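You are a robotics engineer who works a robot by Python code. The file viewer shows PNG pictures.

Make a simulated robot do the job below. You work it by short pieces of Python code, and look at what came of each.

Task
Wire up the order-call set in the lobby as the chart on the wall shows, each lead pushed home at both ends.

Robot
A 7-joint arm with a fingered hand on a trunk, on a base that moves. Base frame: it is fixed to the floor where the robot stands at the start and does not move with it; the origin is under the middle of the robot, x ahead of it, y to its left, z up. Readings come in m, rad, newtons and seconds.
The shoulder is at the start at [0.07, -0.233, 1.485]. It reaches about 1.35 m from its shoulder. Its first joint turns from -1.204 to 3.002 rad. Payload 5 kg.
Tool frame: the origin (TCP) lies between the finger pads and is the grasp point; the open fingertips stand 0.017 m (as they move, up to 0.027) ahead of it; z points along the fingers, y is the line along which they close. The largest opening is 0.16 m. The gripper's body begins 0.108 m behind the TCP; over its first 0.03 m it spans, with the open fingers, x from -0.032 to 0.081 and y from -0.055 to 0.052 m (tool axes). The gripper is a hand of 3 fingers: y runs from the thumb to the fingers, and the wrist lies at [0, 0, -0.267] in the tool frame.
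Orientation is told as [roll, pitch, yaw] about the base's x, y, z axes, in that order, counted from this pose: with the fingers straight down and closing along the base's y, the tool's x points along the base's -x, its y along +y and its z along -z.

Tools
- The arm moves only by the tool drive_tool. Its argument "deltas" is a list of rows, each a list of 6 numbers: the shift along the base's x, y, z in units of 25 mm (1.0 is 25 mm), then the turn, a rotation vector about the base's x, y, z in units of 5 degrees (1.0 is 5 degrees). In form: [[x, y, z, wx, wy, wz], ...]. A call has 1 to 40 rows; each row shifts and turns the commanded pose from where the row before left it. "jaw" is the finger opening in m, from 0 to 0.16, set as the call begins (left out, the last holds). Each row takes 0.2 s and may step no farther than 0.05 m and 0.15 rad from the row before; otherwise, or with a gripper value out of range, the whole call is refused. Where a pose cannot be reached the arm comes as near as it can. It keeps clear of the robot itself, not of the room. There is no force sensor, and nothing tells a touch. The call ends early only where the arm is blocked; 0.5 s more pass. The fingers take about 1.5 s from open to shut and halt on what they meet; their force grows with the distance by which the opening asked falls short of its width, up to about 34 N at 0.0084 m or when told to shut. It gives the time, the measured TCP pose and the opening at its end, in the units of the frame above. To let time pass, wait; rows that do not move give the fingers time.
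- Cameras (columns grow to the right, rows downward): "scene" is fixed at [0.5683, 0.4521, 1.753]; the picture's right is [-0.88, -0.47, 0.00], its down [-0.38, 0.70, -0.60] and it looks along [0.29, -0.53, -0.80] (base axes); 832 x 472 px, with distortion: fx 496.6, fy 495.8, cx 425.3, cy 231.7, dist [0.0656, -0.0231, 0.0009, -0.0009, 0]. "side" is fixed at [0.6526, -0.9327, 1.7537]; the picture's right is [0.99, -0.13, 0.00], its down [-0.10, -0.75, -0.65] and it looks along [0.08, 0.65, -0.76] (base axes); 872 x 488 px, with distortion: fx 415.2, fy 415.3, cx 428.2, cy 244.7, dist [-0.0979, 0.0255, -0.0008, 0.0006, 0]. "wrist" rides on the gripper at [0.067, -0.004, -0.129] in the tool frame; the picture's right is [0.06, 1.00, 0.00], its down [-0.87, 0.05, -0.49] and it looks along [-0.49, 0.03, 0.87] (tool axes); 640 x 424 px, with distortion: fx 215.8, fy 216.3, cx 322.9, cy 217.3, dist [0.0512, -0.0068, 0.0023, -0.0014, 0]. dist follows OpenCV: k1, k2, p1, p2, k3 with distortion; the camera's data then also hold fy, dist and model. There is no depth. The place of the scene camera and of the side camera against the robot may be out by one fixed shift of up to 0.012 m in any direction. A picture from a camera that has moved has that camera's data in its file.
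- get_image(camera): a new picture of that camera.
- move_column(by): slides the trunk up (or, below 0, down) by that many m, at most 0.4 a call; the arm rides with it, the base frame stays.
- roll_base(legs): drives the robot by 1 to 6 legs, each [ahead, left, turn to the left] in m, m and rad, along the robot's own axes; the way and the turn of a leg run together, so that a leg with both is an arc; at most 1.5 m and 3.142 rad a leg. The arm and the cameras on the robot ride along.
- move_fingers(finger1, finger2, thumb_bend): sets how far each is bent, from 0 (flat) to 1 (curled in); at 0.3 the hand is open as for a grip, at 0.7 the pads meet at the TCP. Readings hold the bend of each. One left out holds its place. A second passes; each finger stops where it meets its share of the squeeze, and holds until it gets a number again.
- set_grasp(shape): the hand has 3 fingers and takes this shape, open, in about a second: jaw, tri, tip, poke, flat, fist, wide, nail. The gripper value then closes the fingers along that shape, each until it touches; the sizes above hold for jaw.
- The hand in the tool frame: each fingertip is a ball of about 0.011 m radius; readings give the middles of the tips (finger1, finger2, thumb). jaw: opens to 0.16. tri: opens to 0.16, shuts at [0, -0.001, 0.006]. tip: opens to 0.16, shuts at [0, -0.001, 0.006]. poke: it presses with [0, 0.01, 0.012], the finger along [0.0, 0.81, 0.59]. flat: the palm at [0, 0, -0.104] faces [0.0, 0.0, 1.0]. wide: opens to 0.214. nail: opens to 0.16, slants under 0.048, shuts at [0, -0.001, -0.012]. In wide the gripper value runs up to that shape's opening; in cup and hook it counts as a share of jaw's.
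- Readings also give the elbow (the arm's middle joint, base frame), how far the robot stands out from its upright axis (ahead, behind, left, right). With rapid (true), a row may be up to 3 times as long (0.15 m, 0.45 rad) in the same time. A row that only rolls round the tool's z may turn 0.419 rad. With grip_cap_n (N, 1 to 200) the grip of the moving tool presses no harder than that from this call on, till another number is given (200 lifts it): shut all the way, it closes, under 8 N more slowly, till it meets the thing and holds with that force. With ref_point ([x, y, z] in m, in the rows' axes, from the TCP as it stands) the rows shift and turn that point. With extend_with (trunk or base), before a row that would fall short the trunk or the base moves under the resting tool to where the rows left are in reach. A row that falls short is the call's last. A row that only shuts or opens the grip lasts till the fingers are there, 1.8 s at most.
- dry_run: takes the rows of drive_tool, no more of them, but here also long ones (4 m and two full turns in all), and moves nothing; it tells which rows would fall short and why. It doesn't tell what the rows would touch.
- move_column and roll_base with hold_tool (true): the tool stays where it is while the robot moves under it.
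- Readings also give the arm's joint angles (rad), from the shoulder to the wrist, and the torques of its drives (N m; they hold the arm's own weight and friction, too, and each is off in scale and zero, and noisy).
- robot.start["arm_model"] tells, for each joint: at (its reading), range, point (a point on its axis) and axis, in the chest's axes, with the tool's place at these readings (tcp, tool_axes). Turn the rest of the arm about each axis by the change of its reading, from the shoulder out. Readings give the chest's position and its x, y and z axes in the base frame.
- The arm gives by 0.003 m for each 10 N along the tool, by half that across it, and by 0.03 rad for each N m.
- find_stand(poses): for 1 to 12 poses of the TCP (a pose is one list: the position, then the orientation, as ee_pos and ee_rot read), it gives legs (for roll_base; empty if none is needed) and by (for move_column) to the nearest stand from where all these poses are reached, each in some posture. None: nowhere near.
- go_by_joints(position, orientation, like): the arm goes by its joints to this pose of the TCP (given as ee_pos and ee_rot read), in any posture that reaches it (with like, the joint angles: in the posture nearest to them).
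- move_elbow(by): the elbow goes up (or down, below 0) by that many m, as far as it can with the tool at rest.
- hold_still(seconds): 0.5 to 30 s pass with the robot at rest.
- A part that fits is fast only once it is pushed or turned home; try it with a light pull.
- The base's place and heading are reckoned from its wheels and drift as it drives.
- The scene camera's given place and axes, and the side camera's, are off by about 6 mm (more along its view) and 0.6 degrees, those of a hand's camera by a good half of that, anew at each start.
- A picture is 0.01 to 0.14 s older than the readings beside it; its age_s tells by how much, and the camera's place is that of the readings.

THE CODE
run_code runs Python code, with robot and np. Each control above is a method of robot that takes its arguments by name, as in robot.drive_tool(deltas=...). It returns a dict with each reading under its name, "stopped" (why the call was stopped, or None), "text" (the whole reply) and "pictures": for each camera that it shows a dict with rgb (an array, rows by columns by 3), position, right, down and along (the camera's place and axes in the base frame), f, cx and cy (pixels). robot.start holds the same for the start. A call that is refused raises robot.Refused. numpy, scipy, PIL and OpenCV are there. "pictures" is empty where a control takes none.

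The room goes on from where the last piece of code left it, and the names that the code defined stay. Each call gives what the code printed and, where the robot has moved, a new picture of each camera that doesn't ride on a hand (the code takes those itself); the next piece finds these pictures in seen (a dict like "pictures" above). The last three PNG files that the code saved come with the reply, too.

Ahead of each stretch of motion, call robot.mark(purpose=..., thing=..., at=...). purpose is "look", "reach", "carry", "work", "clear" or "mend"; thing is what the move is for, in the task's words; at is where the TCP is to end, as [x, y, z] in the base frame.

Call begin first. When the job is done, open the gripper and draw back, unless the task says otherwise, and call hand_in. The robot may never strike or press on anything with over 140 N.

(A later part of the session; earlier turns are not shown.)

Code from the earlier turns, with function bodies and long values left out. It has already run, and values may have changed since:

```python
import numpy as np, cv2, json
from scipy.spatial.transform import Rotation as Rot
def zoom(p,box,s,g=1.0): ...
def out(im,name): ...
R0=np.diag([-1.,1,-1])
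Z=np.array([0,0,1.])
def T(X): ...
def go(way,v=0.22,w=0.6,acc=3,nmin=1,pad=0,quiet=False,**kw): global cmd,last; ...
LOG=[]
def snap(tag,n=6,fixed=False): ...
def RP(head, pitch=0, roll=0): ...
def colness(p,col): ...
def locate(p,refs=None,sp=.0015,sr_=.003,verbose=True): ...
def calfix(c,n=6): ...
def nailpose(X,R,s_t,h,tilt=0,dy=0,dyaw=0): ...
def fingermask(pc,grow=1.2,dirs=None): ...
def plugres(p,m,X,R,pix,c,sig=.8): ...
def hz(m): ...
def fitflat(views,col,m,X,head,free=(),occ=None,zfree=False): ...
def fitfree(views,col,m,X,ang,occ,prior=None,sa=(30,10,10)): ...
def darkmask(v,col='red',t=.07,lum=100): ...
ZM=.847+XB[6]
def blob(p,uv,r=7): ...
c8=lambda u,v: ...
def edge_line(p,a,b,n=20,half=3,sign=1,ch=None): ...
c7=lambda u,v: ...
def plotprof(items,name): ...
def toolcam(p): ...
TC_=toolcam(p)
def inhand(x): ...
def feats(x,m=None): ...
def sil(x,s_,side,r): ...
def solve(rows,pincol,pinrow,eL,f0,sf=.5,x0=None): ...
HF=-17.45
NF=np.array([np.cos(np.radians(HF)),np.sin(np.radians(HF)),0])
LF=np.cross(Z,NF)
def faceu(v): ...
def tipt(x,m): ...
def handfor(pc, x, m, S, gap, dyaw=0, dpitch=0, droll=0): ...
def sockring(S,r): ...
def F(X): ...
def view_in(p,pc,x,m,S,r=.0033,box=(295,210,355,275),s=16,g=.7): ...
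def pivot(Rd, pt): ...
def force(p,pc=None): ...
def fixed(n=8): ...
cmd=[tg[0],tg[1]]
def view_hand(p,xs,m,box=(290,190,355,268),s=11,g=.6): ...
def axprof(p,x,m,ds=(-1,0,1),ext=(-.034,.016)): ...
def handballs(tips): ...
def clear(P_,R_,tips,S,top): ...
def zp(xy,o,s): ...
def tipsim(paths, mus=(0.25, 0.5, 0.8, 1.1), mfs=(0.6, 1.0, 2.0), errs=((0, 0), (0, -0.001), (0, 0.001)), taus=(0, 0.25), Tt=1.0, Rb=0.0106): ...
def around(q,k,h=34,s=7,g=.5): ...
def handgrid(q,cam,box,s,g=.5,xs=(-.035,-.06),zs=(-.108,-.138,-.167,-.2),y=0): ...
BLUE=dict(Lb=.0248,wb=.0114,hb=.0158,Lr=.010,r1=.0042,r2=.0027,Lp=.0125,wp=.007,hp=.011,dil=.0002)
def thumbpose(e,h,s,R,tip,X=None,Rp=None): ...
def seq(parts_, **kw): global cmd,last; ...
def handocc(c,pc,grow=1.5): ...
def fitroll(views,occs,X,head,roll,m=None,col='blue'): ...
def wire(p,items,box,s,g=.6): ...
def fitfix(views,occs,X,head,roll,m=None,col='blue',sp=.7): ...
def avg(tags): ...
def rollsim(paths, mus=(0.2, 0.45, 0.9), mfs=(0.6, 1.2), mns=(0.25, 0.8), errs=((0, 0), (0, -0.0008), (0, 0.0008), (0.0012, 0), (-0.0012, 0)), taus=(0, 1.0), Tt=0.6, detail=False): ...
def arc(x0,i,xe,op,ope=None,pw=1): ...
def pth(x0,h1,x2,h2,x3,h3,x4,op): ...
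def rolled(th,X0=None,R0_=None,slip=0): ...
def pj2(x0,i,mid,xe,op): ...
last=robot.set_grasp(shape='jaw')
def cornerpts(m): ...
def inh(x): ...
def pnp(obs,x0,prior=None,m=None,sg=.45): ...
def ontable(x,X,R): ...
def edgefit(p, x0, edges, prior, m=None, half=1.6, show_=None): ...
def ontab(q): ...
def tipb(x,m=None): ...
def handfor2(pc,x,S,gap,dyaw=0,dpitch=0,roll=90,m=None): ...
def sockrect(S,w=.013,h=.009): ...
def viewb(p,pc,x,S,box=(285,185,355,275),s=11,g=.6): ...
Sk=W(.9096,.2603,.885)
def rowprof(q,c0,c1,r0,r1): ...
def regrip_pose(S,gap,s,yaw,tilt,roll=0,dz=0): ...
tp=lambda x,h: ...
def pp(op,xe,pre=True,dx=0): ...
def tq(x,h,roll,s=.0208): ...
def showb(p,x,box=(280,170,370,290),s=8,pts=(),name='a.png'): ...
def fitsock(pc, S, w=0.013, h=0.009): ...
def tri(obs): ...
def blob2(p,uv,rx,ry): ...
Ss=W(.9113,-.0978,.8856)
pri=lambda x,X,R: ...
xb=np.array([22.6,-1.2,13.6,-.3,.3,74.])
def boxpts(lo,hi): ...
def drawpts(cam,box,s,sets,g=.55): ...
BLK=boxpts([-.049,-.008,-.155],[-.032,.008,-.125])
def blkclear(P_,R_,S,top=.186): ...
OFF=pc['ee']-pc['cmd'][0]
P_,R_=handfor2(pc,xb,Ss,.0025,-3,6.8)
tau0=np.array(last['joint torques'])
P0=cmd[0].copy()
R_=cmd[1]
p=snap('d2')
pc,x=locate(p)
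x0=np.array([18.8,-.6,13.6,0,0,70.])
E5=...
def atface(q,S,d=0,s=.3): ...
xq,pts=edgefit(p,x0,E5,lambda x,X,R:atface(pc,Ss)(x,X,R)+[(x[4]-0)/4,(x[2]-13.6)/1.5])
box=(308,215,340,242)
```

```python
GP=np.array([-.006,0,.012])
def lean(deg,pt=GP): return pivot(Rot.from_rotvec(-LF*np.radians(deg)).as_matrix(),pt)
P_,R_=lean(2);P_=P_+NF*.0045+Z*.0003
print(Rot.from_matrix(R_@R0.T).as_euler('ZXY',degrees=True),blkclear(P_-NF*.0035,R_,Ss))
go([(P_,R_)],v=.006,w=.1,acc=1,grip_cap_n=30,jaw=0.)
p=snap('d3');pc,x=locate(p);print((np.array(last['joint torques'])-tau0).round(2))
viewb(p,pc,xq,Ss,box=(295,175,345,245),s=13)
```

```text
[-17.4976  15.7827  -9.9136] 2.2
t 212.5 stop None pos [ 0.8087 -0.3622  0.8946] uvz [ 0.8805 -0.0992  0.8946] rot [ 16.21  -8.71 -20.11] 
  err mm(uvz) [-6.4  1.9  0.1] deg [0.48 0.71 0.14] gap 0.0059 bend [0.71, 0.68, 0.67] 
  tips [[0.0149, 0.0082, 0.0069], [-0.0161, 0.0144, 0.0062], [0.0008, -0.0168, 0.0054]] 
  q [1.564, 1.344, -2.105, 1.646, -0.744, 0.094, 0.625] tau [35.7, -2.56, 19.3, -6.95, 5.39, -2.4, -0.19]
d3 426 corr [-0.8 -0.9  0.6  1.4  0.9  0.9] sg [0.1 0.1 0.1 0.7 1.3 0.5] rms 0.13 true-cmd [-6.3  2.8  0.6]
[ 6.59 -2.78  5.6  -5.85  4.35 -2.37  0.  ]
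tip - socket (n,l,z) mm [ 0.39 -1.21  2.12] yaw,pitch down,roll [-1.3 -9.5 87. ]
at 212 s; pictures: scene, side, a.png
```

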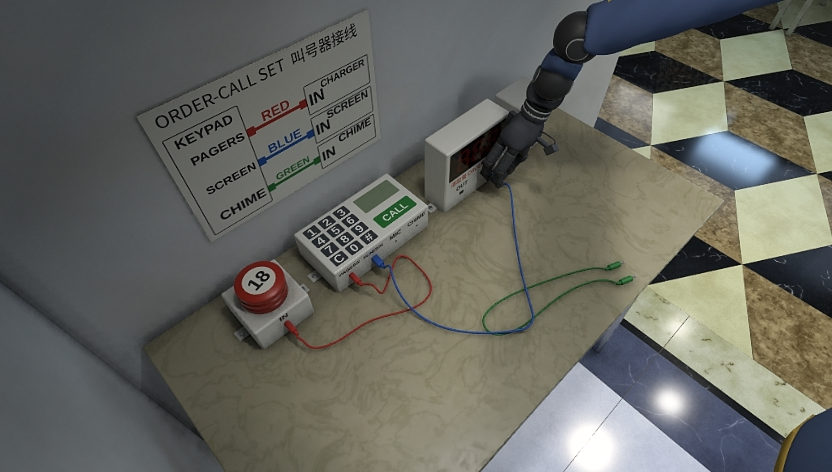

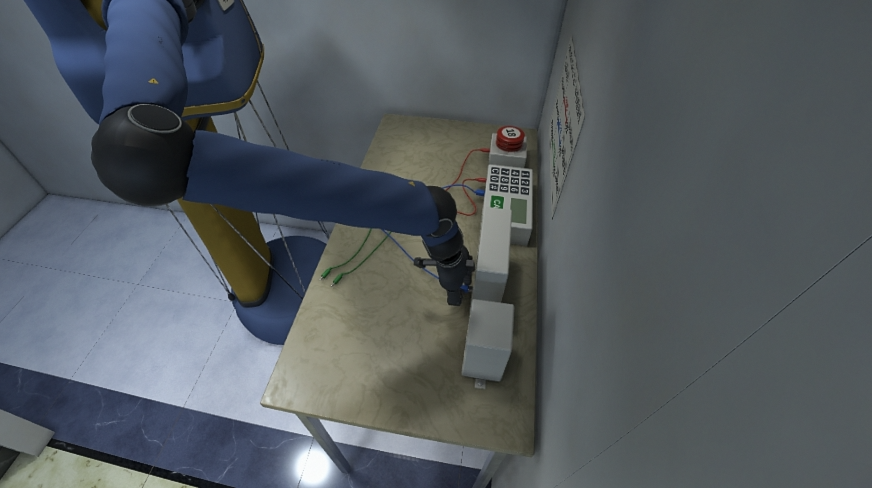

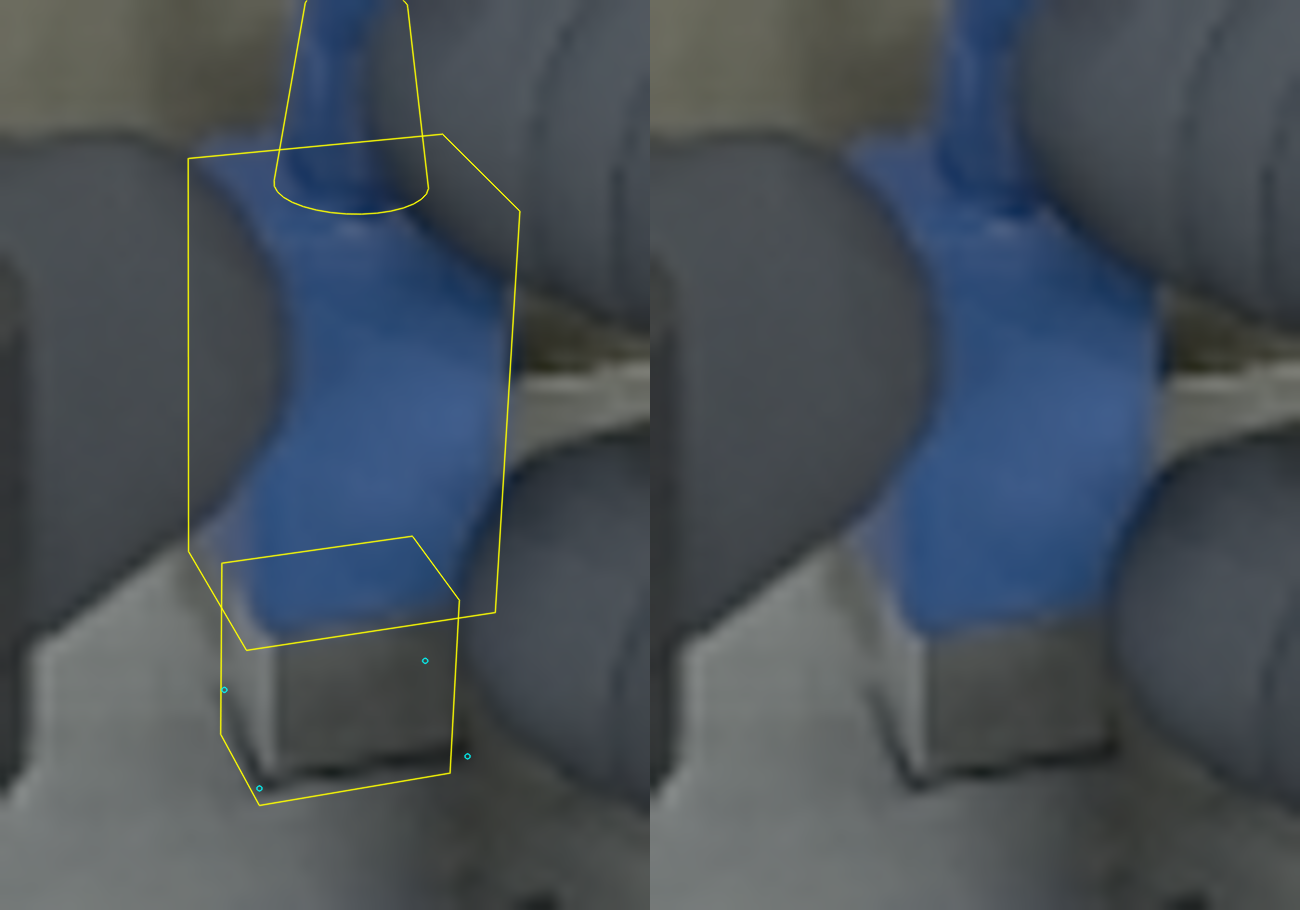

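```python
np.set_printoptions(linewidth=200)
byt={q['tag']:q for q in LOG}
for t,y0 in(('d0',246),('d1',232),('d2',226),('d3',225)):
    print(t,'rows from',y0,'cols 308..332');print(byt[t]['f32'][y0:y0+15,308:333].mean(2).round(0).astype(int))
print([q['tag'] for q in LOG])
```

```text
d0 rows from 246 cols 308..332
[[107 107 106 105 104 105 103 102 106 106 105 104 103 100  98  97  95  91  87  86  84  83  82  80  80]
 [104 105 104 103 100 102 101 104 105 105 105 104 102 100  99  99  93  88  86  84  82  85  86  82  78]
 [107 106 106 106 101 102 102 106 104 105 103 102 101  99  98  98  95  90  85  83  82  84  84  82  78]
 [105 106 106 106 102 102 102 105 103 103 103 103 101  99 100 100  97  95  89  86  80  83  82  81  79]
 [104 104 105 107 102 103 103 107 106 106 106 104  97  90  86  82  73  65  74  84  80  83  79  77  78]
 [103 104 100 102  96  93  87  83  79  72  62  57  50  44  39  30  22  24  59  82  80  81  80  77  77]
 [104 106  84  56  43  40  37  35  30  24  19  17  18  18  18  18  18  18  48  75  81  82  82  81  80]
 [105 108  91  45  14  16  17  17  17  17  19  20  20  20  20  20  20  18  31  68  84  88  87  86  87]
 [103 104  95  61  16  18  19  19  20  20  20  20  20  20  19  19  20  18  19  57  81  89  88  86  86]
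 [102 104  98  71  21  16  19  19  19  20  20  20  20  20  20  20  20  19  17  46  79  89  86  84  84]
 [100 101 103  79  34  17  19  19  19  20  19  20  19  20  20  20  19  19  16  27  67  84  85  84  82]
 [ 99 100 102  80  46  18  19  19  19  19  19  19  18  18  17  18  17  17  16  21  55  82  86  86  85]
 [ 98  98  99  90  55  17  11  13  16  18  17  17  18  19  24  29  37  45  51  56  61  78  85  84  83]
 [ 97  97  99  99  62  29  24  25  31  40  49  56  62  67  72  77  80  81  82  84  85  85  83  82  82]
 [ 95  95  95  96  77  69  74  77  82  84  84  85  85  85  86  86  86  84  83  83  83  81  81  80  80]]
d1 rows from 232 cols 308..332
[[73 69 61 60 74 75 69 43 40 41 42 41 40 40 40 39 39 39 35 34 32 29 26 28 28]
 [73 69 61 60 72 76 65 42 43 43 40 38 38 38 37 37 36 36 33 34 30 27 24 25 28]
 [74 71 65 61 70 74 60 42 42 43 46 39 35 35 35 35 37 37 33 32 29 29 29 29 29]
 [73 68 57 47 61 72 58 41 43 45 45 44 42 38 36 34 34 34 33 31 29 29 29 29 29]
 [70 62 43 15 38 72 56 40 45 44 43 43 43 43 38 36 34 33 32 32 27 27 28 29 29]
 [69 66 48  5 20 66 55 43 46 44 42 42 43 43 42 40 41 35 31 31 27 26 27 28 30]
 [70 71 57 24 14 56 53 44 45 43 41 42 41 42 42 41 42 41 32 24 20 26 26 28 30]
 [72 72 58 38  4 33 50 45 42 40 35 34 31 28 22 18 10  4  3  6 14 28 34 34 33]
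 [72 73 67 49 14 12 22 22 16 12  5  2  3  2  1  2  2  3  4  6 12 24 35 33 31]
 [71 71 70 52 28  3  3  3  3  3  2  2  1  2  2  4  7 12 15 17 19 20 31 34 34]
 [74 73 72 61 36  5  3  4  5  7  8 16 24 30 31 30 26 26 24 23 25 26 29 31 33]
 [72 71 71 70 48 27 29 38 44 47 45 46 44 41 39 34 32 30 28 28 27 28 28 30 31]
 [73 72 73 73 60 60 61 60 59 56 54 51 48 44 39 35 33 32 30 29 28 27 28 29 30]
 [73 72 72 72 70 68 66 64 62 60 56 54 50 47 43 39 37 35 31 30 28 27 28 29 30]
 [72 71 72 69 67 66 64 62 62 60 56 54 51 49 45 41 39 36 32 30 29 28 28 33 30]]
d2 rows from 226 cols 308..332
[[69 67 60 46 54 64 62 66 37 39 38 38 37 37 35 32 31 27 26 26 25 21 18 22 27]
 [69 67 63 56 54 62 65 65 36 37 37 37 35 34 34 30 25 25 24 24 24 21 18 20 24]
 [68 66 60 52 53 61 64 66 34 33 33 33 30 30 30 29 25 26 25 25 24 22 22 22 21]
 [67 65 60 45 39 57 62 66 32 32 30 30 29 29 28 28 28 26 26 25 24 23 22 22 20]
 [63 60 58 46 35 48 58 64 32 31 29 29 27 27 30 31 29 27 25 25 25 23 20 21 20]
 [60 57 55 51 35 39 53 61 30 28 27 28 27 28 29 29 28 28 25 25 25 21 19 21 21]
 [59 58 57 59 37 28 50 59 32 27 27 28 28 28 28 28 27 27 26 26 26 20 16 21 22]
 [60 58 57 59 46 24 44 55 35 30 29 30 27 28 29 28 26 26 24 19 15  8 14 18 22]
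 [60 59 57 57 54 33 28 53 42 40 38 29 25 25 23 18  9  5  3  5 10 14 22 18 24]
 [60 61 58 58 56 41 13 32 33 29 28 24 18 13 16 21 25 29 28 27 27 25 25 25 24]
 [63 61 60 58 56 48 27 28 31 31 37 38 42 41 41 40 37 36 34 32 29 28 27 25 24]
 [64 63 62 58 57 53 48 50 51 51 51 50 47 45 45 42 40 38 34 32 30 28 26 25 25]
 [66 65 65 63 61 60 57 55 53 50 50 50 47 45 45 43 40 38 36 32 30 29 26 25 25]
 [66 65 66 65 62 59 58 57 56 53 50 50 48 46 45 42 41 39 37 34 31 30 28 25 26]
 [66 65 63 64 63 59 58 57 56 53 50 50 48 46 44 42 41 39 37 33 32 32 28 28 26]]
d3 rows from 225 cols 308..332
[[68 67 63 58 55 64 66 69 38 39 38 38 38 37 35 33 32 28 26 26 25 22 18 24 27]
 [67 65 62 60 60 62 67 68 38 37 37 37 36 35 34 30 29 26 25 25 25 22 18 21 26]
 [67 66 60 53 51 58 63 68 35 35 33 34 32 32 31 29 26 26 24 25 25 23 20 20 22]
 [64 63 62 47 39 52 61 68 34 33 33 32 30 30 30 28 27 27 25 25 25 22 21 22 19]
 [63 62 62 55 36 42 57 64 32 33 32 30 28 28 28 30 28 27 24 25 25 22 19 21 19]
 [57 56 56 57 39 34 53 61 32 32 29 29 27 27 28 28 28 26 24 24 26 23 15 20 21]
 [57 55 54 55 43 30 50 60 31 30 30 30 28 31 30 28 28 27 25 25 26 23 14 19 21]
 [57 56 55 55 50 28 37 59 32 29 30 30 28 29 27 25 25 24 21 18 15 12  7 16 21]
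 [57 56 57 55 51 39 20 57 38 33 29 27 26 24 21 15 11  8  9 10 11 11 13 18 21]
 [57 56 56 54 54 48 21 33 32 24 17 12  7 12 16 21 25 23 24 22 20 21 20 20 21]
 [59 58 57 52 52 48 34 17 25 34 41 42 39 36 36 34 34 32 29 26 23 22 22 23 22]
 [60 60 60 56 53 53 50 51 54 55 52 47 43 42 39 37 35 32 28 26 23 22 21 21 22]
 [62 62 62 59 55 58 59 59 59 57 53 48 44 42 39 38 36 32 30 26 24 21 20 20 22]
 [65 64 64 63 59 58 58 58 56 53 51 48 45 42 41 38 36 33 31 26 25 24 20 20 22]
 [65 62 63 62 61 59 59 58 57 55 53 49 47 43 40 38 36 33 30 27 26 24 22 22 21]]
['afterbase', 'hover1', 'hover1b', 'hover1c', 'poke', 'poke2', 'pre1', 'free', 'open2', 'pre2', 'down1', 'close1', 'close2', 'close3', 'open3', 'pre4', 'close4', 'lift1', 'nail1', 'nail2', 'nail3', 'nail4', 'nail5', 'nail6', 'nail7', 'nail8', 'nail9', 'nail10', 'nail11', 'chg1', 'chg2', 'chg3', 'chg4', 'chg5', 'chg6', 'chg7', 'chg8', 'r2a', 'r2b', 'r2c', 'r2d', 'r2e', 'ctx0', 'r2hold', 'r2pre', 'r2g2', 'r2in1', 'r2in2', 'r2in3', 'r2in4', 'r2pull', 'b0', 'b1', 'b2', 'b3', 'b4', 'b5', 'b6', 'b7', 'b8', 'b9', 'b10', 'b11', 'b12', 'b13', 'b14', 'b15', 'b16', 'b17', 'b18', 'b19', 'b20', 'b21', 'b22', 'b23', 'c1', 'c2', 'c3', 'c4', 'c5', 'c6', 'c7', 'c7b', 'c8', 'c9', 'd0', 'd1', 'd2', 'd3']
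at 212 s; pictures: none, as the robot has not moved
```

```python
tiles=[]
for t in ['b14','b15','b16','b17','b18','b19','b20','b21','d1','d3']:
    q=byt[t];e=Rot.from_matrix(q['R']@R0.T).as_euler('ZXY',degrees=True)
    print(t,T(q['ee']).round(4),e.round(1),(1000*T(q['ee']-q['cmd'][0])).round(1),q['tips'].round(4).tolist())
    im=zoom(q,(298,185,343,255),6,.55);cv2.putText(im,t,(2,14),0,.55,(255,255,0));tiles.append(im)
out(np.vstack([np.hstack(tiles[:5]),np.hstack(tiles[5:])]),'a.png')
```

```text
b14 [0.8638 0.2571 0.8967] [-7.6 16.1 -2.9] [-1.6  4.3  1.3] [[0.0145, 0.0136, 0.0061], [-0.0151, 0.0145, 0.0064], [-0.0003, -0.015, 0.0043]]
b15 [0.8818 0.2562 0.8959] [-7.8 16.8 -3.5] [-2.9  3.3  2.4] [[0.0145, 0.0136, 0.0061], [-0.0155, 0.0158, 0.0075], [0.0009, -0.0139, 0.005]]
b16 [0.8862 0.2549 0.8959] [-7.8 16.6 -3.2] [-6.6  1.   1.8] [[0.0145, 0.0136, 0.0061], [-0.0155, 0.0158, 0.0075], [0.0002, -0.0141, 0.004]]
b17 [0.8865 0.257  0.895 ] [-7.9 16.8 -3.7] [-0.2  3.2  0.9] [[0.0154, 0.0225, 0.0057], [-0.0153, 0.0232, 0.0057], [-0.0002, -0.0247, 0.005]]
b18 [0.8771 0.2583 0.889 ] [-3.5  0.3 -5.7] [-1.1  2.8  0.2] [[0.0154, 0.0225, 0.0057], [-0.0153, 0.0232, 0.0057], [-0.0002, -0.0247, 0.005]]
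b19 [0.8777 0.2589 0.8898] [-3.5  0.2 -5.8] [0.5 2.4 1. ] [[0.0152, 0.007, 0.0079], [-0.0153, 0.0157, 0.0055], [-0.0001, -0.0179, 0.0052]]
b20 [0.8807 0.2583 0.8898] [-3.5  0.2 -5.6] [-6.   1.7  1. ] [[0.0145, 0.0003, 0.0034], [-0.0149, 0.0158, 0.0062], [-0.0002, -0.013, 0.004]]
b21 [0.8814 0.2562 0.8892] [-3.2  0.2 -5.5] [-7.8  1.1  0.4] [[0.0145, 0.0003, 0.0034], [-0.0149, 0.0158, 0.0062], [0.0004, -0.0122, 0.0033]]
d1 [ 0.8729 -0.0989  0.8948] [-18.1  15.5  -7.3] [-0.9  1.7  0.9] [[0.0148, 0.008, 0.0069], [-0.0161, 0.0144, 0.0062], [0.0004, -0.0158, 0.0036]]
d3 [ 0.8805 -0.0992  0.8946] [-17.6  16.   -9.1] [-6.4  1.9  0.1] [[0.0149, 0.0082, 0.0069], [-0.0161, 0.0144, 0.0062], [0.0008, -0.0168, 0.0054]]
at 212 s; pictures: a.png
```

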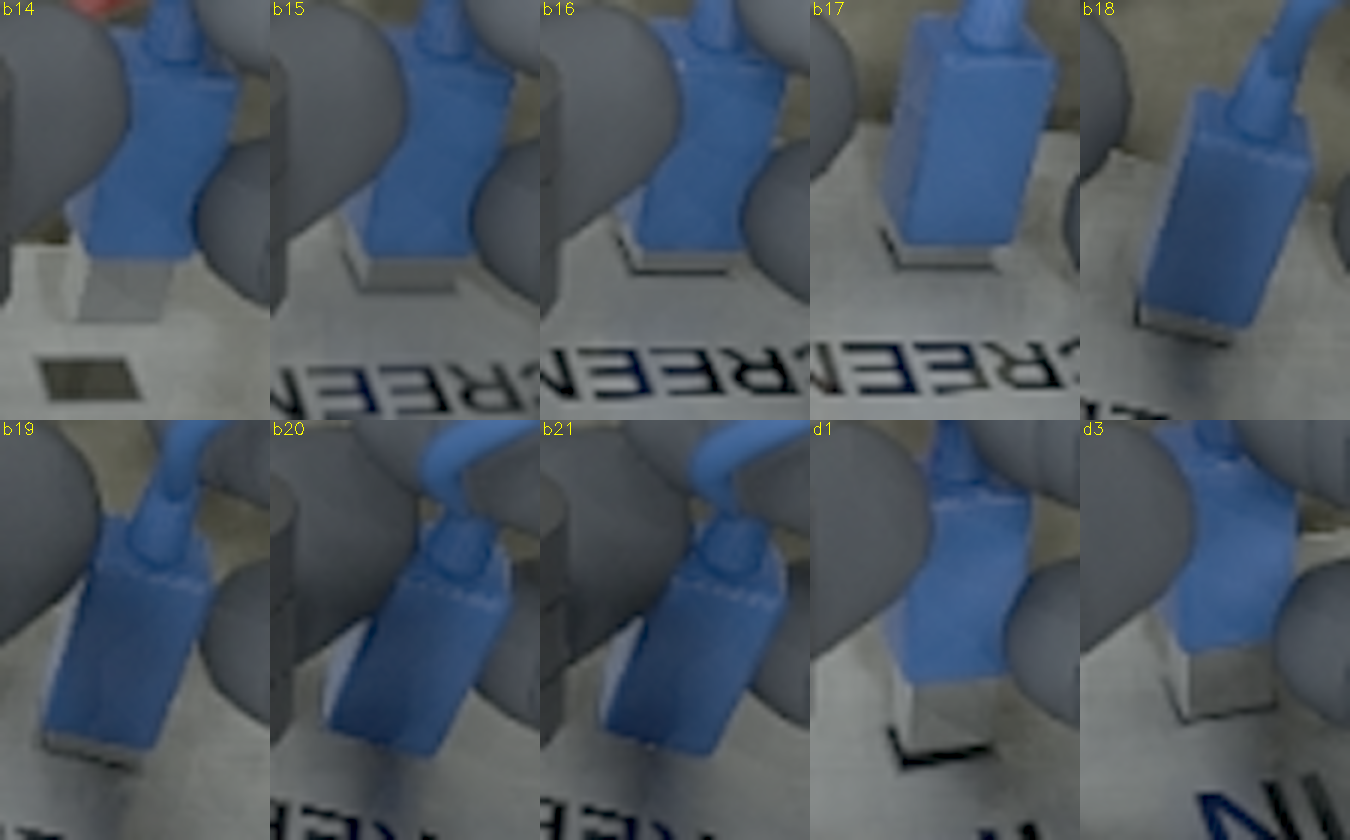

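```python
for t,y0 in(('b14',231),('b15',224),('b16',222),('b17',221)):
    print(t,'rows from',y0,'cols 306..332');print(byt[t]['f32'][y0:y0+(22 if t=='b14' else 13),306:333].mean(2).round(0).astype(int))
```

```text
b14 rows from 231 cols 306..332
[[64 65 72 82 79 80 55 49 50 47 46 46 45 49 49 48 48 48 49 47 48 60 60 58 61 61 65]
 [63 64 75 79 77 79 54 50 51 51 49 47 46 49 49 49 49 50 50 48 54 60 59 57 60 60 61]
 [62 63 75 80 78 76 51 51 51 52 52 51 46 48 49 50 49 49 49 49 58 60 60 60 62 62 62]
 [64 66 72 80 78 61 52 53 53 53 53 52 51 49 50 51 51 50 51 50 55 59 60 59 60 61 61]
 [68 69 71 80 80 59 52 54 53 53 53 52 54 55 55 51 50 50 49 57 61 64 62 60 61 62 63]
 [68 69 70 77 80 55 54 54 53 53 53 55 56 56 56 55 53 52 52 61 65 67 67 68 66 64 63]
 [71 68 67 75 76 54 52 53 53 54 55 56 56 56 55 55 55 55 54 65 72 75 75 77 76 73 69]
 [78 72 68 70 62 50 49 49 50 52 53 54 53 53 52 52 52 51 59 71 74 75 74 76 76 77 74]
 [84 87 82 78 76 76 76 75 74 73 74 73 73 75 75 75 76 79 76 78 77 78 78 76 79 79 78]
 [87 88 84 82 86 85 86 84 82 82 81 82 84 86 86 87 88 87 84 82 82 82 82 80 81 79 77]
 [88 90 87 83 87 86 85 85 82 82 82 84 85 85 85 87 87 86 84 82 82 83 84 81 81 81 80]
 [91 91 91 86 86 87 88 89 84 84 83 85 87 86 86 87 86 87 85 86 84 86 85 82 83 83 80]
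 [92 92 90 86 86 86 87 87 85 85 85 84 84 86 88 87 86 85 83 83 84 83 83 82 82 80 77]
 [56 57 57 55 51 51 51 51 54 53 53 52 53 77 91 87 83 83 82 81 81 80 81 79 78 77 75]
 [20 21 21 20 17 17 17 18 21 21 22 21 21 59 84 85 80 80 82 82 80 80 80 79 77 76 75]
 [18 19 18 16 15 15 17 20 21 21 21 20 18 40 79 85 80 80 80 80 79 79 80 78 76 75 73]
 [17 19 19 16 15 16 16 20 21 21 21 21 19 22 64 85 82 79 78 78 77 75 75 74 75 74 68]
 [16 19 18 15 15 15 18 20 20 20 20 21 20 20 48 81 82 80 79 77 76 77 76 75 75 72 68]
 [18 18 17 14 15 15 19 20 19 21 20 21 20 18 32 66 79 78 78 78 76 80 75 73 73 71 69]
 [24 16 16 13 13 13 18 18 18 17 18 19 19 17 21 52 81 78 78 78 76 80 79 77 73 68 67]
 [32 25 25 23 23 25 27 28 28 28 29 29 29 29 29 44 70 79 79 78 79 82 80 78 76 70 67]
 [64 64 65 65 65 67 68 70 71 71 71 71 72 74 74 74 76 81 80 79 83 82 80 78 76 70 68]]
b15 rows from 224 cols 306..332
[[68 66 56 51 48 62 54 39 34 37 39 39 39 38 38 39 40 40 40 39 38 36 33 31 30 19 16]
 [63 61 57 52 49 60 59 41 34 37 37 37 36 36 38 39 38 39 38 37 36 35 34 33 31 24 15]
 [60 58 54 46 42 57 59 44 34 35 35 34 35 34 36 37 37 37 36 35 34 33 32 32 31 26 18]
 [58 56 54 46 30 50 57 54 37 30 31 31 31 31 32 33 33 33 32 32 31 29 29 28 29 32 25]
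 [56 56 55 50 33 36 54 58 47 35 36 37 37 37 37 38 37 36 37 37 36 37 36 36 36 38 31]
 [56 54 54 54 42 26 48 55 42 33 34 34 33 34 34 34 34 33 33 34 34 33 34 34 34 35 34]
 [54 54 54 55 48 30 37 53 39 32 34 33 33 33 33 33 34 33 33 34 33 33 34 36 34 34 35]
 [53 55 54 54 52 39 30 45 36 33 34 33 33 33 33 33 33 33 33 34 33 32 34 42 41 38 35]
 [54 55 54 54 53 44 32 36 31 29 30 30 30 29 29 29 29 30 29 29 30 27 29 45 50 48 40]
 [53 54 53 53 52 50 36 28 27 27 27 27 27 25 25 25 25 26 26 26 26 26 28 41 50 51 49]
 [51 52 52 53 52 51 46 42 41 41 40 40 40 40 39 39 40 39 40 40 40 41 41 43 50 51 52]
 [51 50 52 52 52 51 50 50 49 49 49 49 48 49 49 49 49 49 49 49 49 50 50 50 51 52 53]
 [51 50 50 51 51 50 51 50 50 49 50 49 49 49 50 50 50 50 50 50 50 51 51 52 52 52 52]]
b16 rows from 222 cols 306..332
[[45 66 61 53 46 52 61 49 40 35 38 39 39 40 40 40 40 40 39 40 40 36 34 33 33 15 19]
 [67 63 58 47 41 52 68 49 36 37 38 38 38 38 39 38 38 39 39 40 39 37 34 33 33 20 18]
 [60 59 58 49 34 35 66 50 34 36 37 36 37 38 37 37 38 39 40 38 37 36 34 33 33 23 16]
 [57 57 57 53 42 13 54 54 36 32 36 35 34 35 36 38 38 37 37 36 34 33 33 32 32 28 18]
 [57 56 56 55 46 33 34 59 55 36 32 33 32 32 33 36 37 36 36 33 31 31 30 29 28 29 22]
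 [57 56 57 57 53 39 19 50 56 39 39 39 39 39 40 40 39 40 39 39 39 39 40 37 38 39 28]
 [56 56 57 56 57 45 27 40 49 36 37 37 37 37 38 37 37 37 37 37 37 37 36 35 35 37 35]
 [56 57 56 56 58 55 34 26 42 37 37 38 38 38 38 38 39 38 38 37 37 37 35 33 38 38 38]
 [56 56 56 55 56 57 39 20 12 11 10 13 16 15 14 15 14 14 14 14 14 13 13 30 45 42 42]
 [56 57 56 55 55 57 50 45 48 48 46 45 45 44 42 43 42 42 42 42 42 43 41 39 42 50 46]
 [56 56 55 56 56 56 55 55 54 54 54 53 53 52 52 52 52 52 52 53 53 53 53 52 53 54 54]
 [56 57 56 55 55 55 55 54 53 53 52 52 52 51 51 52 51 53 52 52 52 52 52 53 53 53 56]
 [57 57 55 54 54 54 55 55 53 53 52 52 52 52 52 51 52 53 52 53 53 54 53 53 54 55 55]]
b17 rows from 221 cols 306..332
[[57 56 55 54 53 47 39 38 38 45 46 47 47 46 46 46 44 44 43 43 43 44 42 42 42 41 40]
 [57 57 51 47 50 55 41 37 40 43 45 45 45 45 46 44 42 42 42 42 42 42 42 42 41 39 41]
 [55 56 53 36 26 54 45 34 38 43 44 44 44 44 42 43 41 42 41 42 41 40 40 40 40 38 43]
 [55 56 55 42 15 47 49 36 36 41 43 42 41 42 42 41 40 40 40 39 39 39 38 39 36 35 44]
 [55 53 55 49 25 18 49 42 35 36 35 36 36 37 37 36 35 35 35 34 34 33 33 33 33 43 52]
 [55 54 54 53 37  8 39 51 51 47 47 48 48 47 45 44 39 39 38 38 38 39 48 62 67 59 54]
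 [55 54 55 56 48 27 29 47 46 43 44 44 44 42 40 41 38 37 36 37 36 38 54 63 61 62 57]
 [57 55 54 55 51 38 21 43 42 39 39 39 40 38 37 38 36 37 36 37 37 35 46 58 59 58 54]
 [60 59 55 55 57 43 25 22 24 23 23 23 23 20 20 19 21 20 20 19 18 18 27 50 56 58 58]
 [60 58 55 56 56 51 40 45 45 44 44 44 41 38 38 37 38 38 37 36 36 38 36 35 50 53 54]
 [61 61 60 59 60 60 60 58 55 55 55 53 53 52 51 51 51 52 52 51 54 52 51 51 52 53 53]
 [63 63 64 64 63 63 62 59 57 57 57 55 52 52 54 53 52 54 54 55 55 51 52 52 54 57 57]
 [65 66 63 65 64 63 62 60 60 60 60 58 56 55 55 55 54 53 55 57 58 52 53 52 55 57 55]]
at 212 s; pictures: none, as the robot has not moved
```

```python
robot.mark(purpose='mend',thing='blue lead, second plug: ease it over the lip of screen IN',at=[float(a) for a in cmd[0]+Z*.003])
go([(cmd[0]-NF*.0012+Z*.0032,cmd[1])],v=.004,acc=1)
p=snap('d4');pc,x=locate(p);print((np.array(last['joint torques'])-tau0).round(2))
viewb(p,pc,xq,Ss,box=(295,175,345,245),s=13)
```

```text
t 213.5 stop None pos [ 0.8078 -0.362   0.8963] uvz [ 0.8796 -0.0993  0.8963] rot [ 16.21  -8.71 -20.17] 
  err mm(uvz) [-6.1  1.8 -1.4] deg [0.48 0.71 0.08] gap 0.0058 bend [0.71, 0.68, 0.67] 
  tips [[0.0149, 0.0082, 0.0069], [-0.0161, 0.0144, 0.0062], [0.0008, -0.0168, 0.0054]] 
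  q [1.567, 1.346, -2.101, 1.649, -0.749, 0.093, 0.627] tau [36.24, -2.75, 19.06, -5.74, 4.64, -1.95, -0.24]
d4 423 corr [ 0.3 -0.9  0.9  0.6  0.2 -0.3] sg [0.1 0.1 0.1 0.7 1.3 0.5] rms 0.12 true-cmd [-5.   2.7 -0.6]
[ 7.13 -2.97  5.36 -4.64  3.6  -1.92 -0.05]
tip - socket (n,l,z) mm [ 0.5  -0.97  4.14] yaw,pitch down,roll [-1.5 -9.6 87. ]
at 214 s; pictures: scene, side, a.png
```

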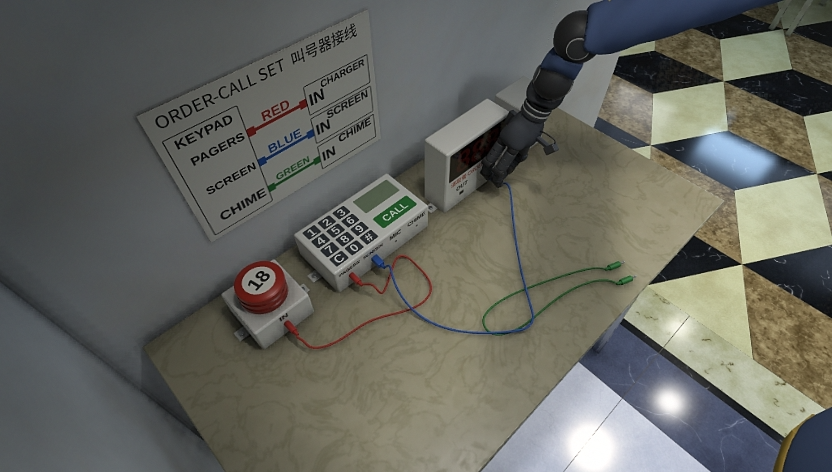

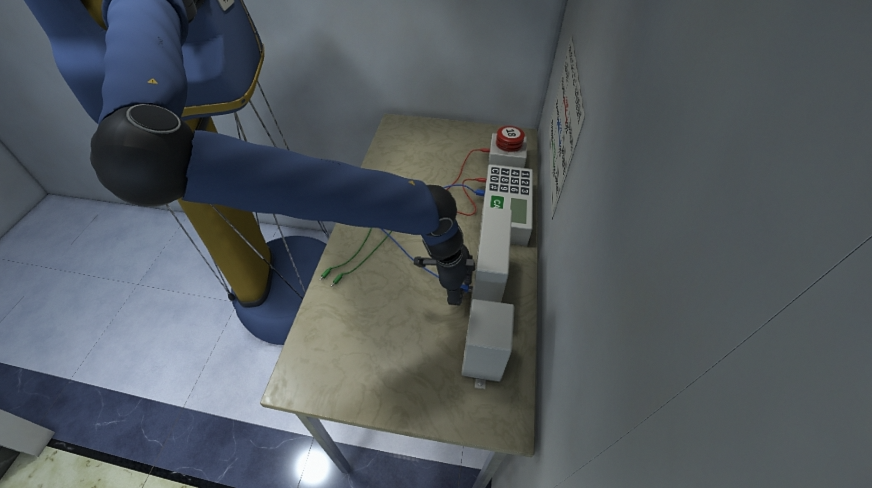

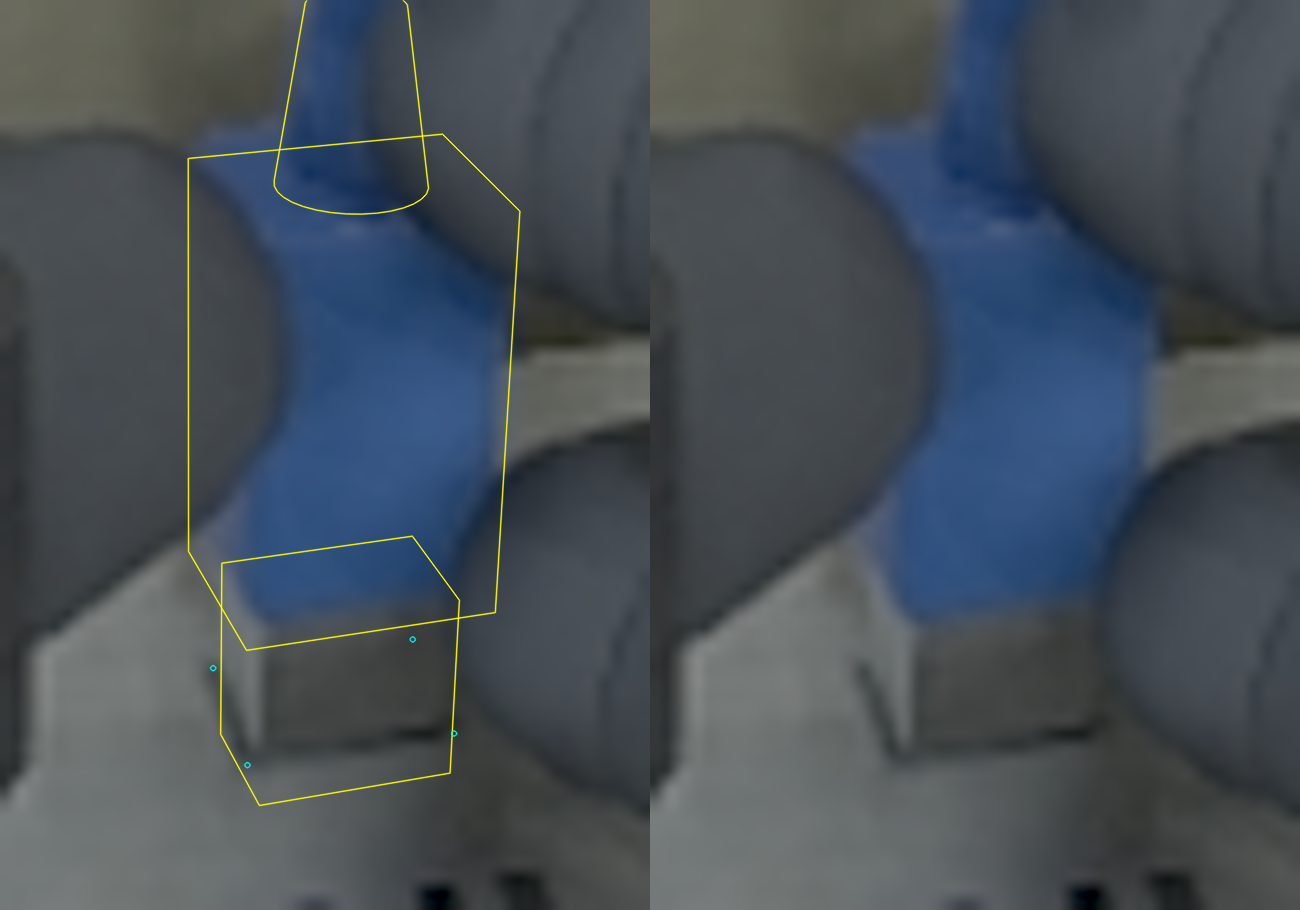

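```python
BLUE.update(hp=.0116,wp=.0077)
def inhole(q,S,s=.35):
    def f(x,X,R):
        Xw=q['ee']+q['R']@X;a=q['R']@R[:,0];c=Xw+a*((S-Xw)@NF)/(a@NF)
        return [(c-S)@LF*1000/s,(c-S)[2]*1000/s]
    return f
E6=[('fQ','fP',0.2,0.8),('rP','fP',0.25,0.5),('fQ','rQ',0.05,0.25),('rL','rO',.08,.25),('fL','fQ',.1,.45),('bQ','tQ',.4,.7)]
def rep(q,x,S):
    X,R=inh(x);Xw=q['ee']+q['R']@X;Rw=q['R']@R
    print('   front-socket',(F(Xw-S)*1000).round(1),'yaw,pitch down,roll',Rot.from_matrix(RP(HF).T@Rw).as_euler('ZYX',degrees=True).round(1))
tiles=[]
for t,S,x0,EE in(('b15',Sk,[21,-1.2,13.5,-9,2,73],E6[:5]),('b16',Sk,[20,-1.2,13.5,-9,2,73],E6[:5]),('b17',Sk,[20,-1,13.5,-9,3,73],[('fQ','fP',0.2,0.8),('rP','fP',0.1,0.9),('fQ','rQ',0.05,0.9),('rL','rO',.1,.4),('fL','fQ',.1,.45),('fL','rL',.1,.9)]),('d2',Ss,[18,-.8,13.3,1.5,0,72],E6),('d3',Ss,[17.2,-.8,13.6,1.5,2,72],E6),('d4',Ss,[16.7,-1,14.3,1,5,72],E6)):
    q,_=locate(byt[t] if t in byt else LOG[-1],verbose=False);print(t)
    xx,pts=edgefit(q,x0,EE,inhole(q,S));rep(q,xx,S)
    X,R=inh(xx);box=(297,180,343,240);im=wire(TC_|{'f32':q['f32']},[(BLUE,X,R)],box,9,.6)
    for uv in pts: cv2.circle(im,tuple(int(a) for a in (uv-box[:2]+.5)*9-.5),2,(255,0,0),-1)
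    tiles.append(im)
out(np.vstack([np.hstack(tiles[:3]),np.hstack(tiles[3:])]),'a.png')
```

```text
b15
[20.7 -1.6 11.3 -7.9 -0.8 75.5] sg [0.9 0.2 0.7 1.  5.3 1.7] {'fQfP': 0.16, 'rPfP': 0.09, 'fQrQ': -0.12, 'rLrO': -0.58, 'fLfQ': 0.04}
   front-socket [-6.3 -0.6 -0.1] yaw,pitch down,roll [ 0.8 -2.  92.7]
b16
[19.7 -1.4 11.3 -9.   0.9 76.8] sg [0.9 0.2 0.7 1.2 6.1 1.7] {'fQfP': 0.21, 'rPfP': 0.04, 'fQrQ': 0.11, 'rLrO': -0.87, 'fLfQ': 0.03}
   front-socket [-4.8 -0.3  0.2] yaw,pitch down,roll [ 0.4  0.3 93.9]
b17
[19.1 -1.6 11.5 -8.2 -0.6 71. ] sg [0.3 0.1 0.4 0.4 2.2 0.6] {'fQfP': 0.27, 'rPfP': 0.09, 'fQrQ': 0.01, 'rLrO': -0.78, 'fLfQ': -0.15, 'fLrL': 0.02}
   front-socket [-4.7  0.3  0.1] yaw,pitch down,roll [ 0.4 -1.9 88.1]
d2
[17.5 -1.  12.9  2.4  7.  71.4] sg [1.1 0.2 1.3 0.6 4.4 1.5] {'fQfP': 0.09, 'rPfP': -0.05, 'fQrQ': -0.32, 'rLrO': -0.44, 'fLfQ': 0.04, 'bQtQ': -0.11}
   front-socket [-13.2  -0.4  -0. ] yaw,pitch down,roll [ 1.6 -1.2 87.1]
d3
[16.9 -0.9 13.2  2.3  5.1 73.5] sg [1.3 0.2 1.3 0.6 5.4 1.7] {'fQfP': 0.15, 'rPfP': -0.02, 'fQrQ': -0.15, 'rLrO': -0.35, 'fLfQ': 0.23, 'bQtQ': -0.14}
   front-socket [-12.4  -0.4  -0.7] yaw,pitch down,roll [ 1.  -4.3 89.3]
d4
[15.9 -1.2 13.6  1.4 10.8 79.4] sg [1.4 0.2 1.7 0.8 5.1 2. ] {'fQfP': 0.13, 'rPfP': -0.03, 'fQrQ': -0.16, 'rLrO': -0.33, 'fLfQ': 0.08, 'bQtQ': -0.2}
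   front-socket [-13.3  -0.2   0.7] yaw,pitch down,roll [ 1.6  1.3 95.2]
at 214 s; pictures: a.png
```

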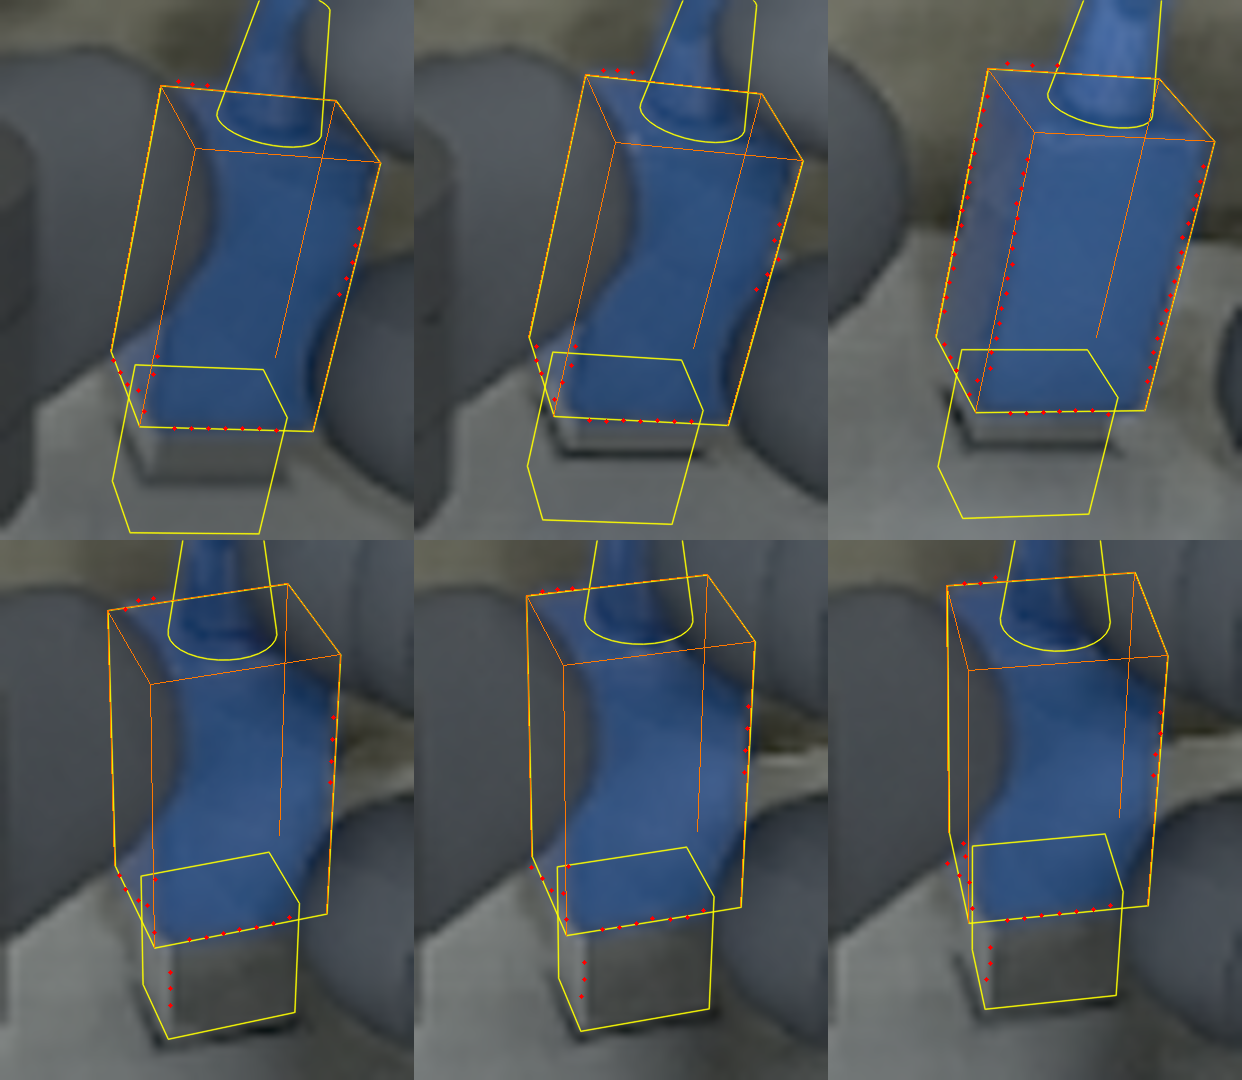

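```python
tiles=[]
for t in ['b0','b1','b2','b3','b4','b5','b6','b7','b8','b9','b10','b11','b12','b13','b22','b23','c1','c2','c3','c4','c5','c6','c7','c8']:
    q=byt[t];c=colness(q,'blue');m=(c>np.percentile(c,99.9)*.5).astype(np.uint8)
    d=cv2.distanceTransform(m,cv2.DIST_L2,3);yy,xx=np.mgrid[:424,:640];d=d*np.exp(-((xx-320)**2+(yy-215)**2)/2/120**2)
    y0,x0=np.unravel_index(d.argmax(),d.shape);x0=int(np.clip(x0,32,607));y0=int(np.clip(y0+4,32,391))
    im=zoom(q,(x0-32,y0-32,x0+32,y0+32),5,.55);cv2.putText(im,t,(2,14),0,.55,(255,255,0));tiles.append(im)
out(np.vstack([np.hstack(tiles[i:i+4]) for i in (0,4,8)]),'a.png')
out(np.vstack([np.hstack(tiles[i:i+4]) for i in (12,16,20)]),'b.png')
print(p['f32'][223:238,306:333].mean(2).round(0).astype(int))
```

```text
[[70 68 65 64 58 56 63 65 66 49 38 38 37 39 38 36 35 35 33 29 24 24 23 19 22 27 29]
 [69 68 67 65 63 60 61 64 65 44 35 37 38 36 35 33 31 31 27 24 22 23 23 19 22 26 29]
 [68 67 66 64 56 55 59 62 66 38 34 36 34 33 32 30 28 28 25 24 23 23 23 21 21 26 28]
 [71 67 68 66 53 33 55 59 66 33 28 32 31 32 30 29 27 26 26 25 23 24 23 20 21 24 28]
 [72 67 68 67 54 35 42 56 64 31 29 33 31 30 29 28 28 27 26 26 24 24 24 20 18 21 26]
 [72 67 65 65 62 44 31 52 61 31 29 31 29 28 28 28 29 27 26 25 24 24 24 19 19 20 22]
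 [71 65 64 64 63 49 30 44 59 31 29 29 28 27 27 27 29 28 27 26 24 25 23 19 20 20 19]
 [65 60 58 56 57 55 32 32 58 28 26 27 27 27 27 28 28 28 28 26 26 25 18 13 17 22 19]
 [62 57 57 55 54 56 41 27 51 29 28 28 29 28 27 25 23 22 20 14  9  7  8 16 20 23 23]
 [62 59 58 57 55 57 46 22 35 28 26 23 23 24 25 22 19 20 24 26 28 28 25 24 22 23 23]
 [62 61 59 58 57 58 53 35 30 32 35 35 36 36 37 38 40 39 38 37 34 32 29 26 23 23 23]
 [63 60 59 58 58 56 52 45 46 46 50 51 50 48 45 44 43 40 39 36 32 31 28 24 22 22 22]
 [64 61 59 59 58 56 54 53 56 56 57 54 50 48 45 44 43 41 38 35 33 29 26 23 24 22 21]
 [64 63 62 60 60 58 55 54 55 57 56 55 52 49 47 45 43 40 38 34 32 28 25 23 23 22 20]
 [67 66 64 62 63 62 56 57 57 57 56 55 53 50 48 46 44 41 38 34 30 27 24 23 22 21 19]]
at 214 s; pictures: a.png, b.png
```

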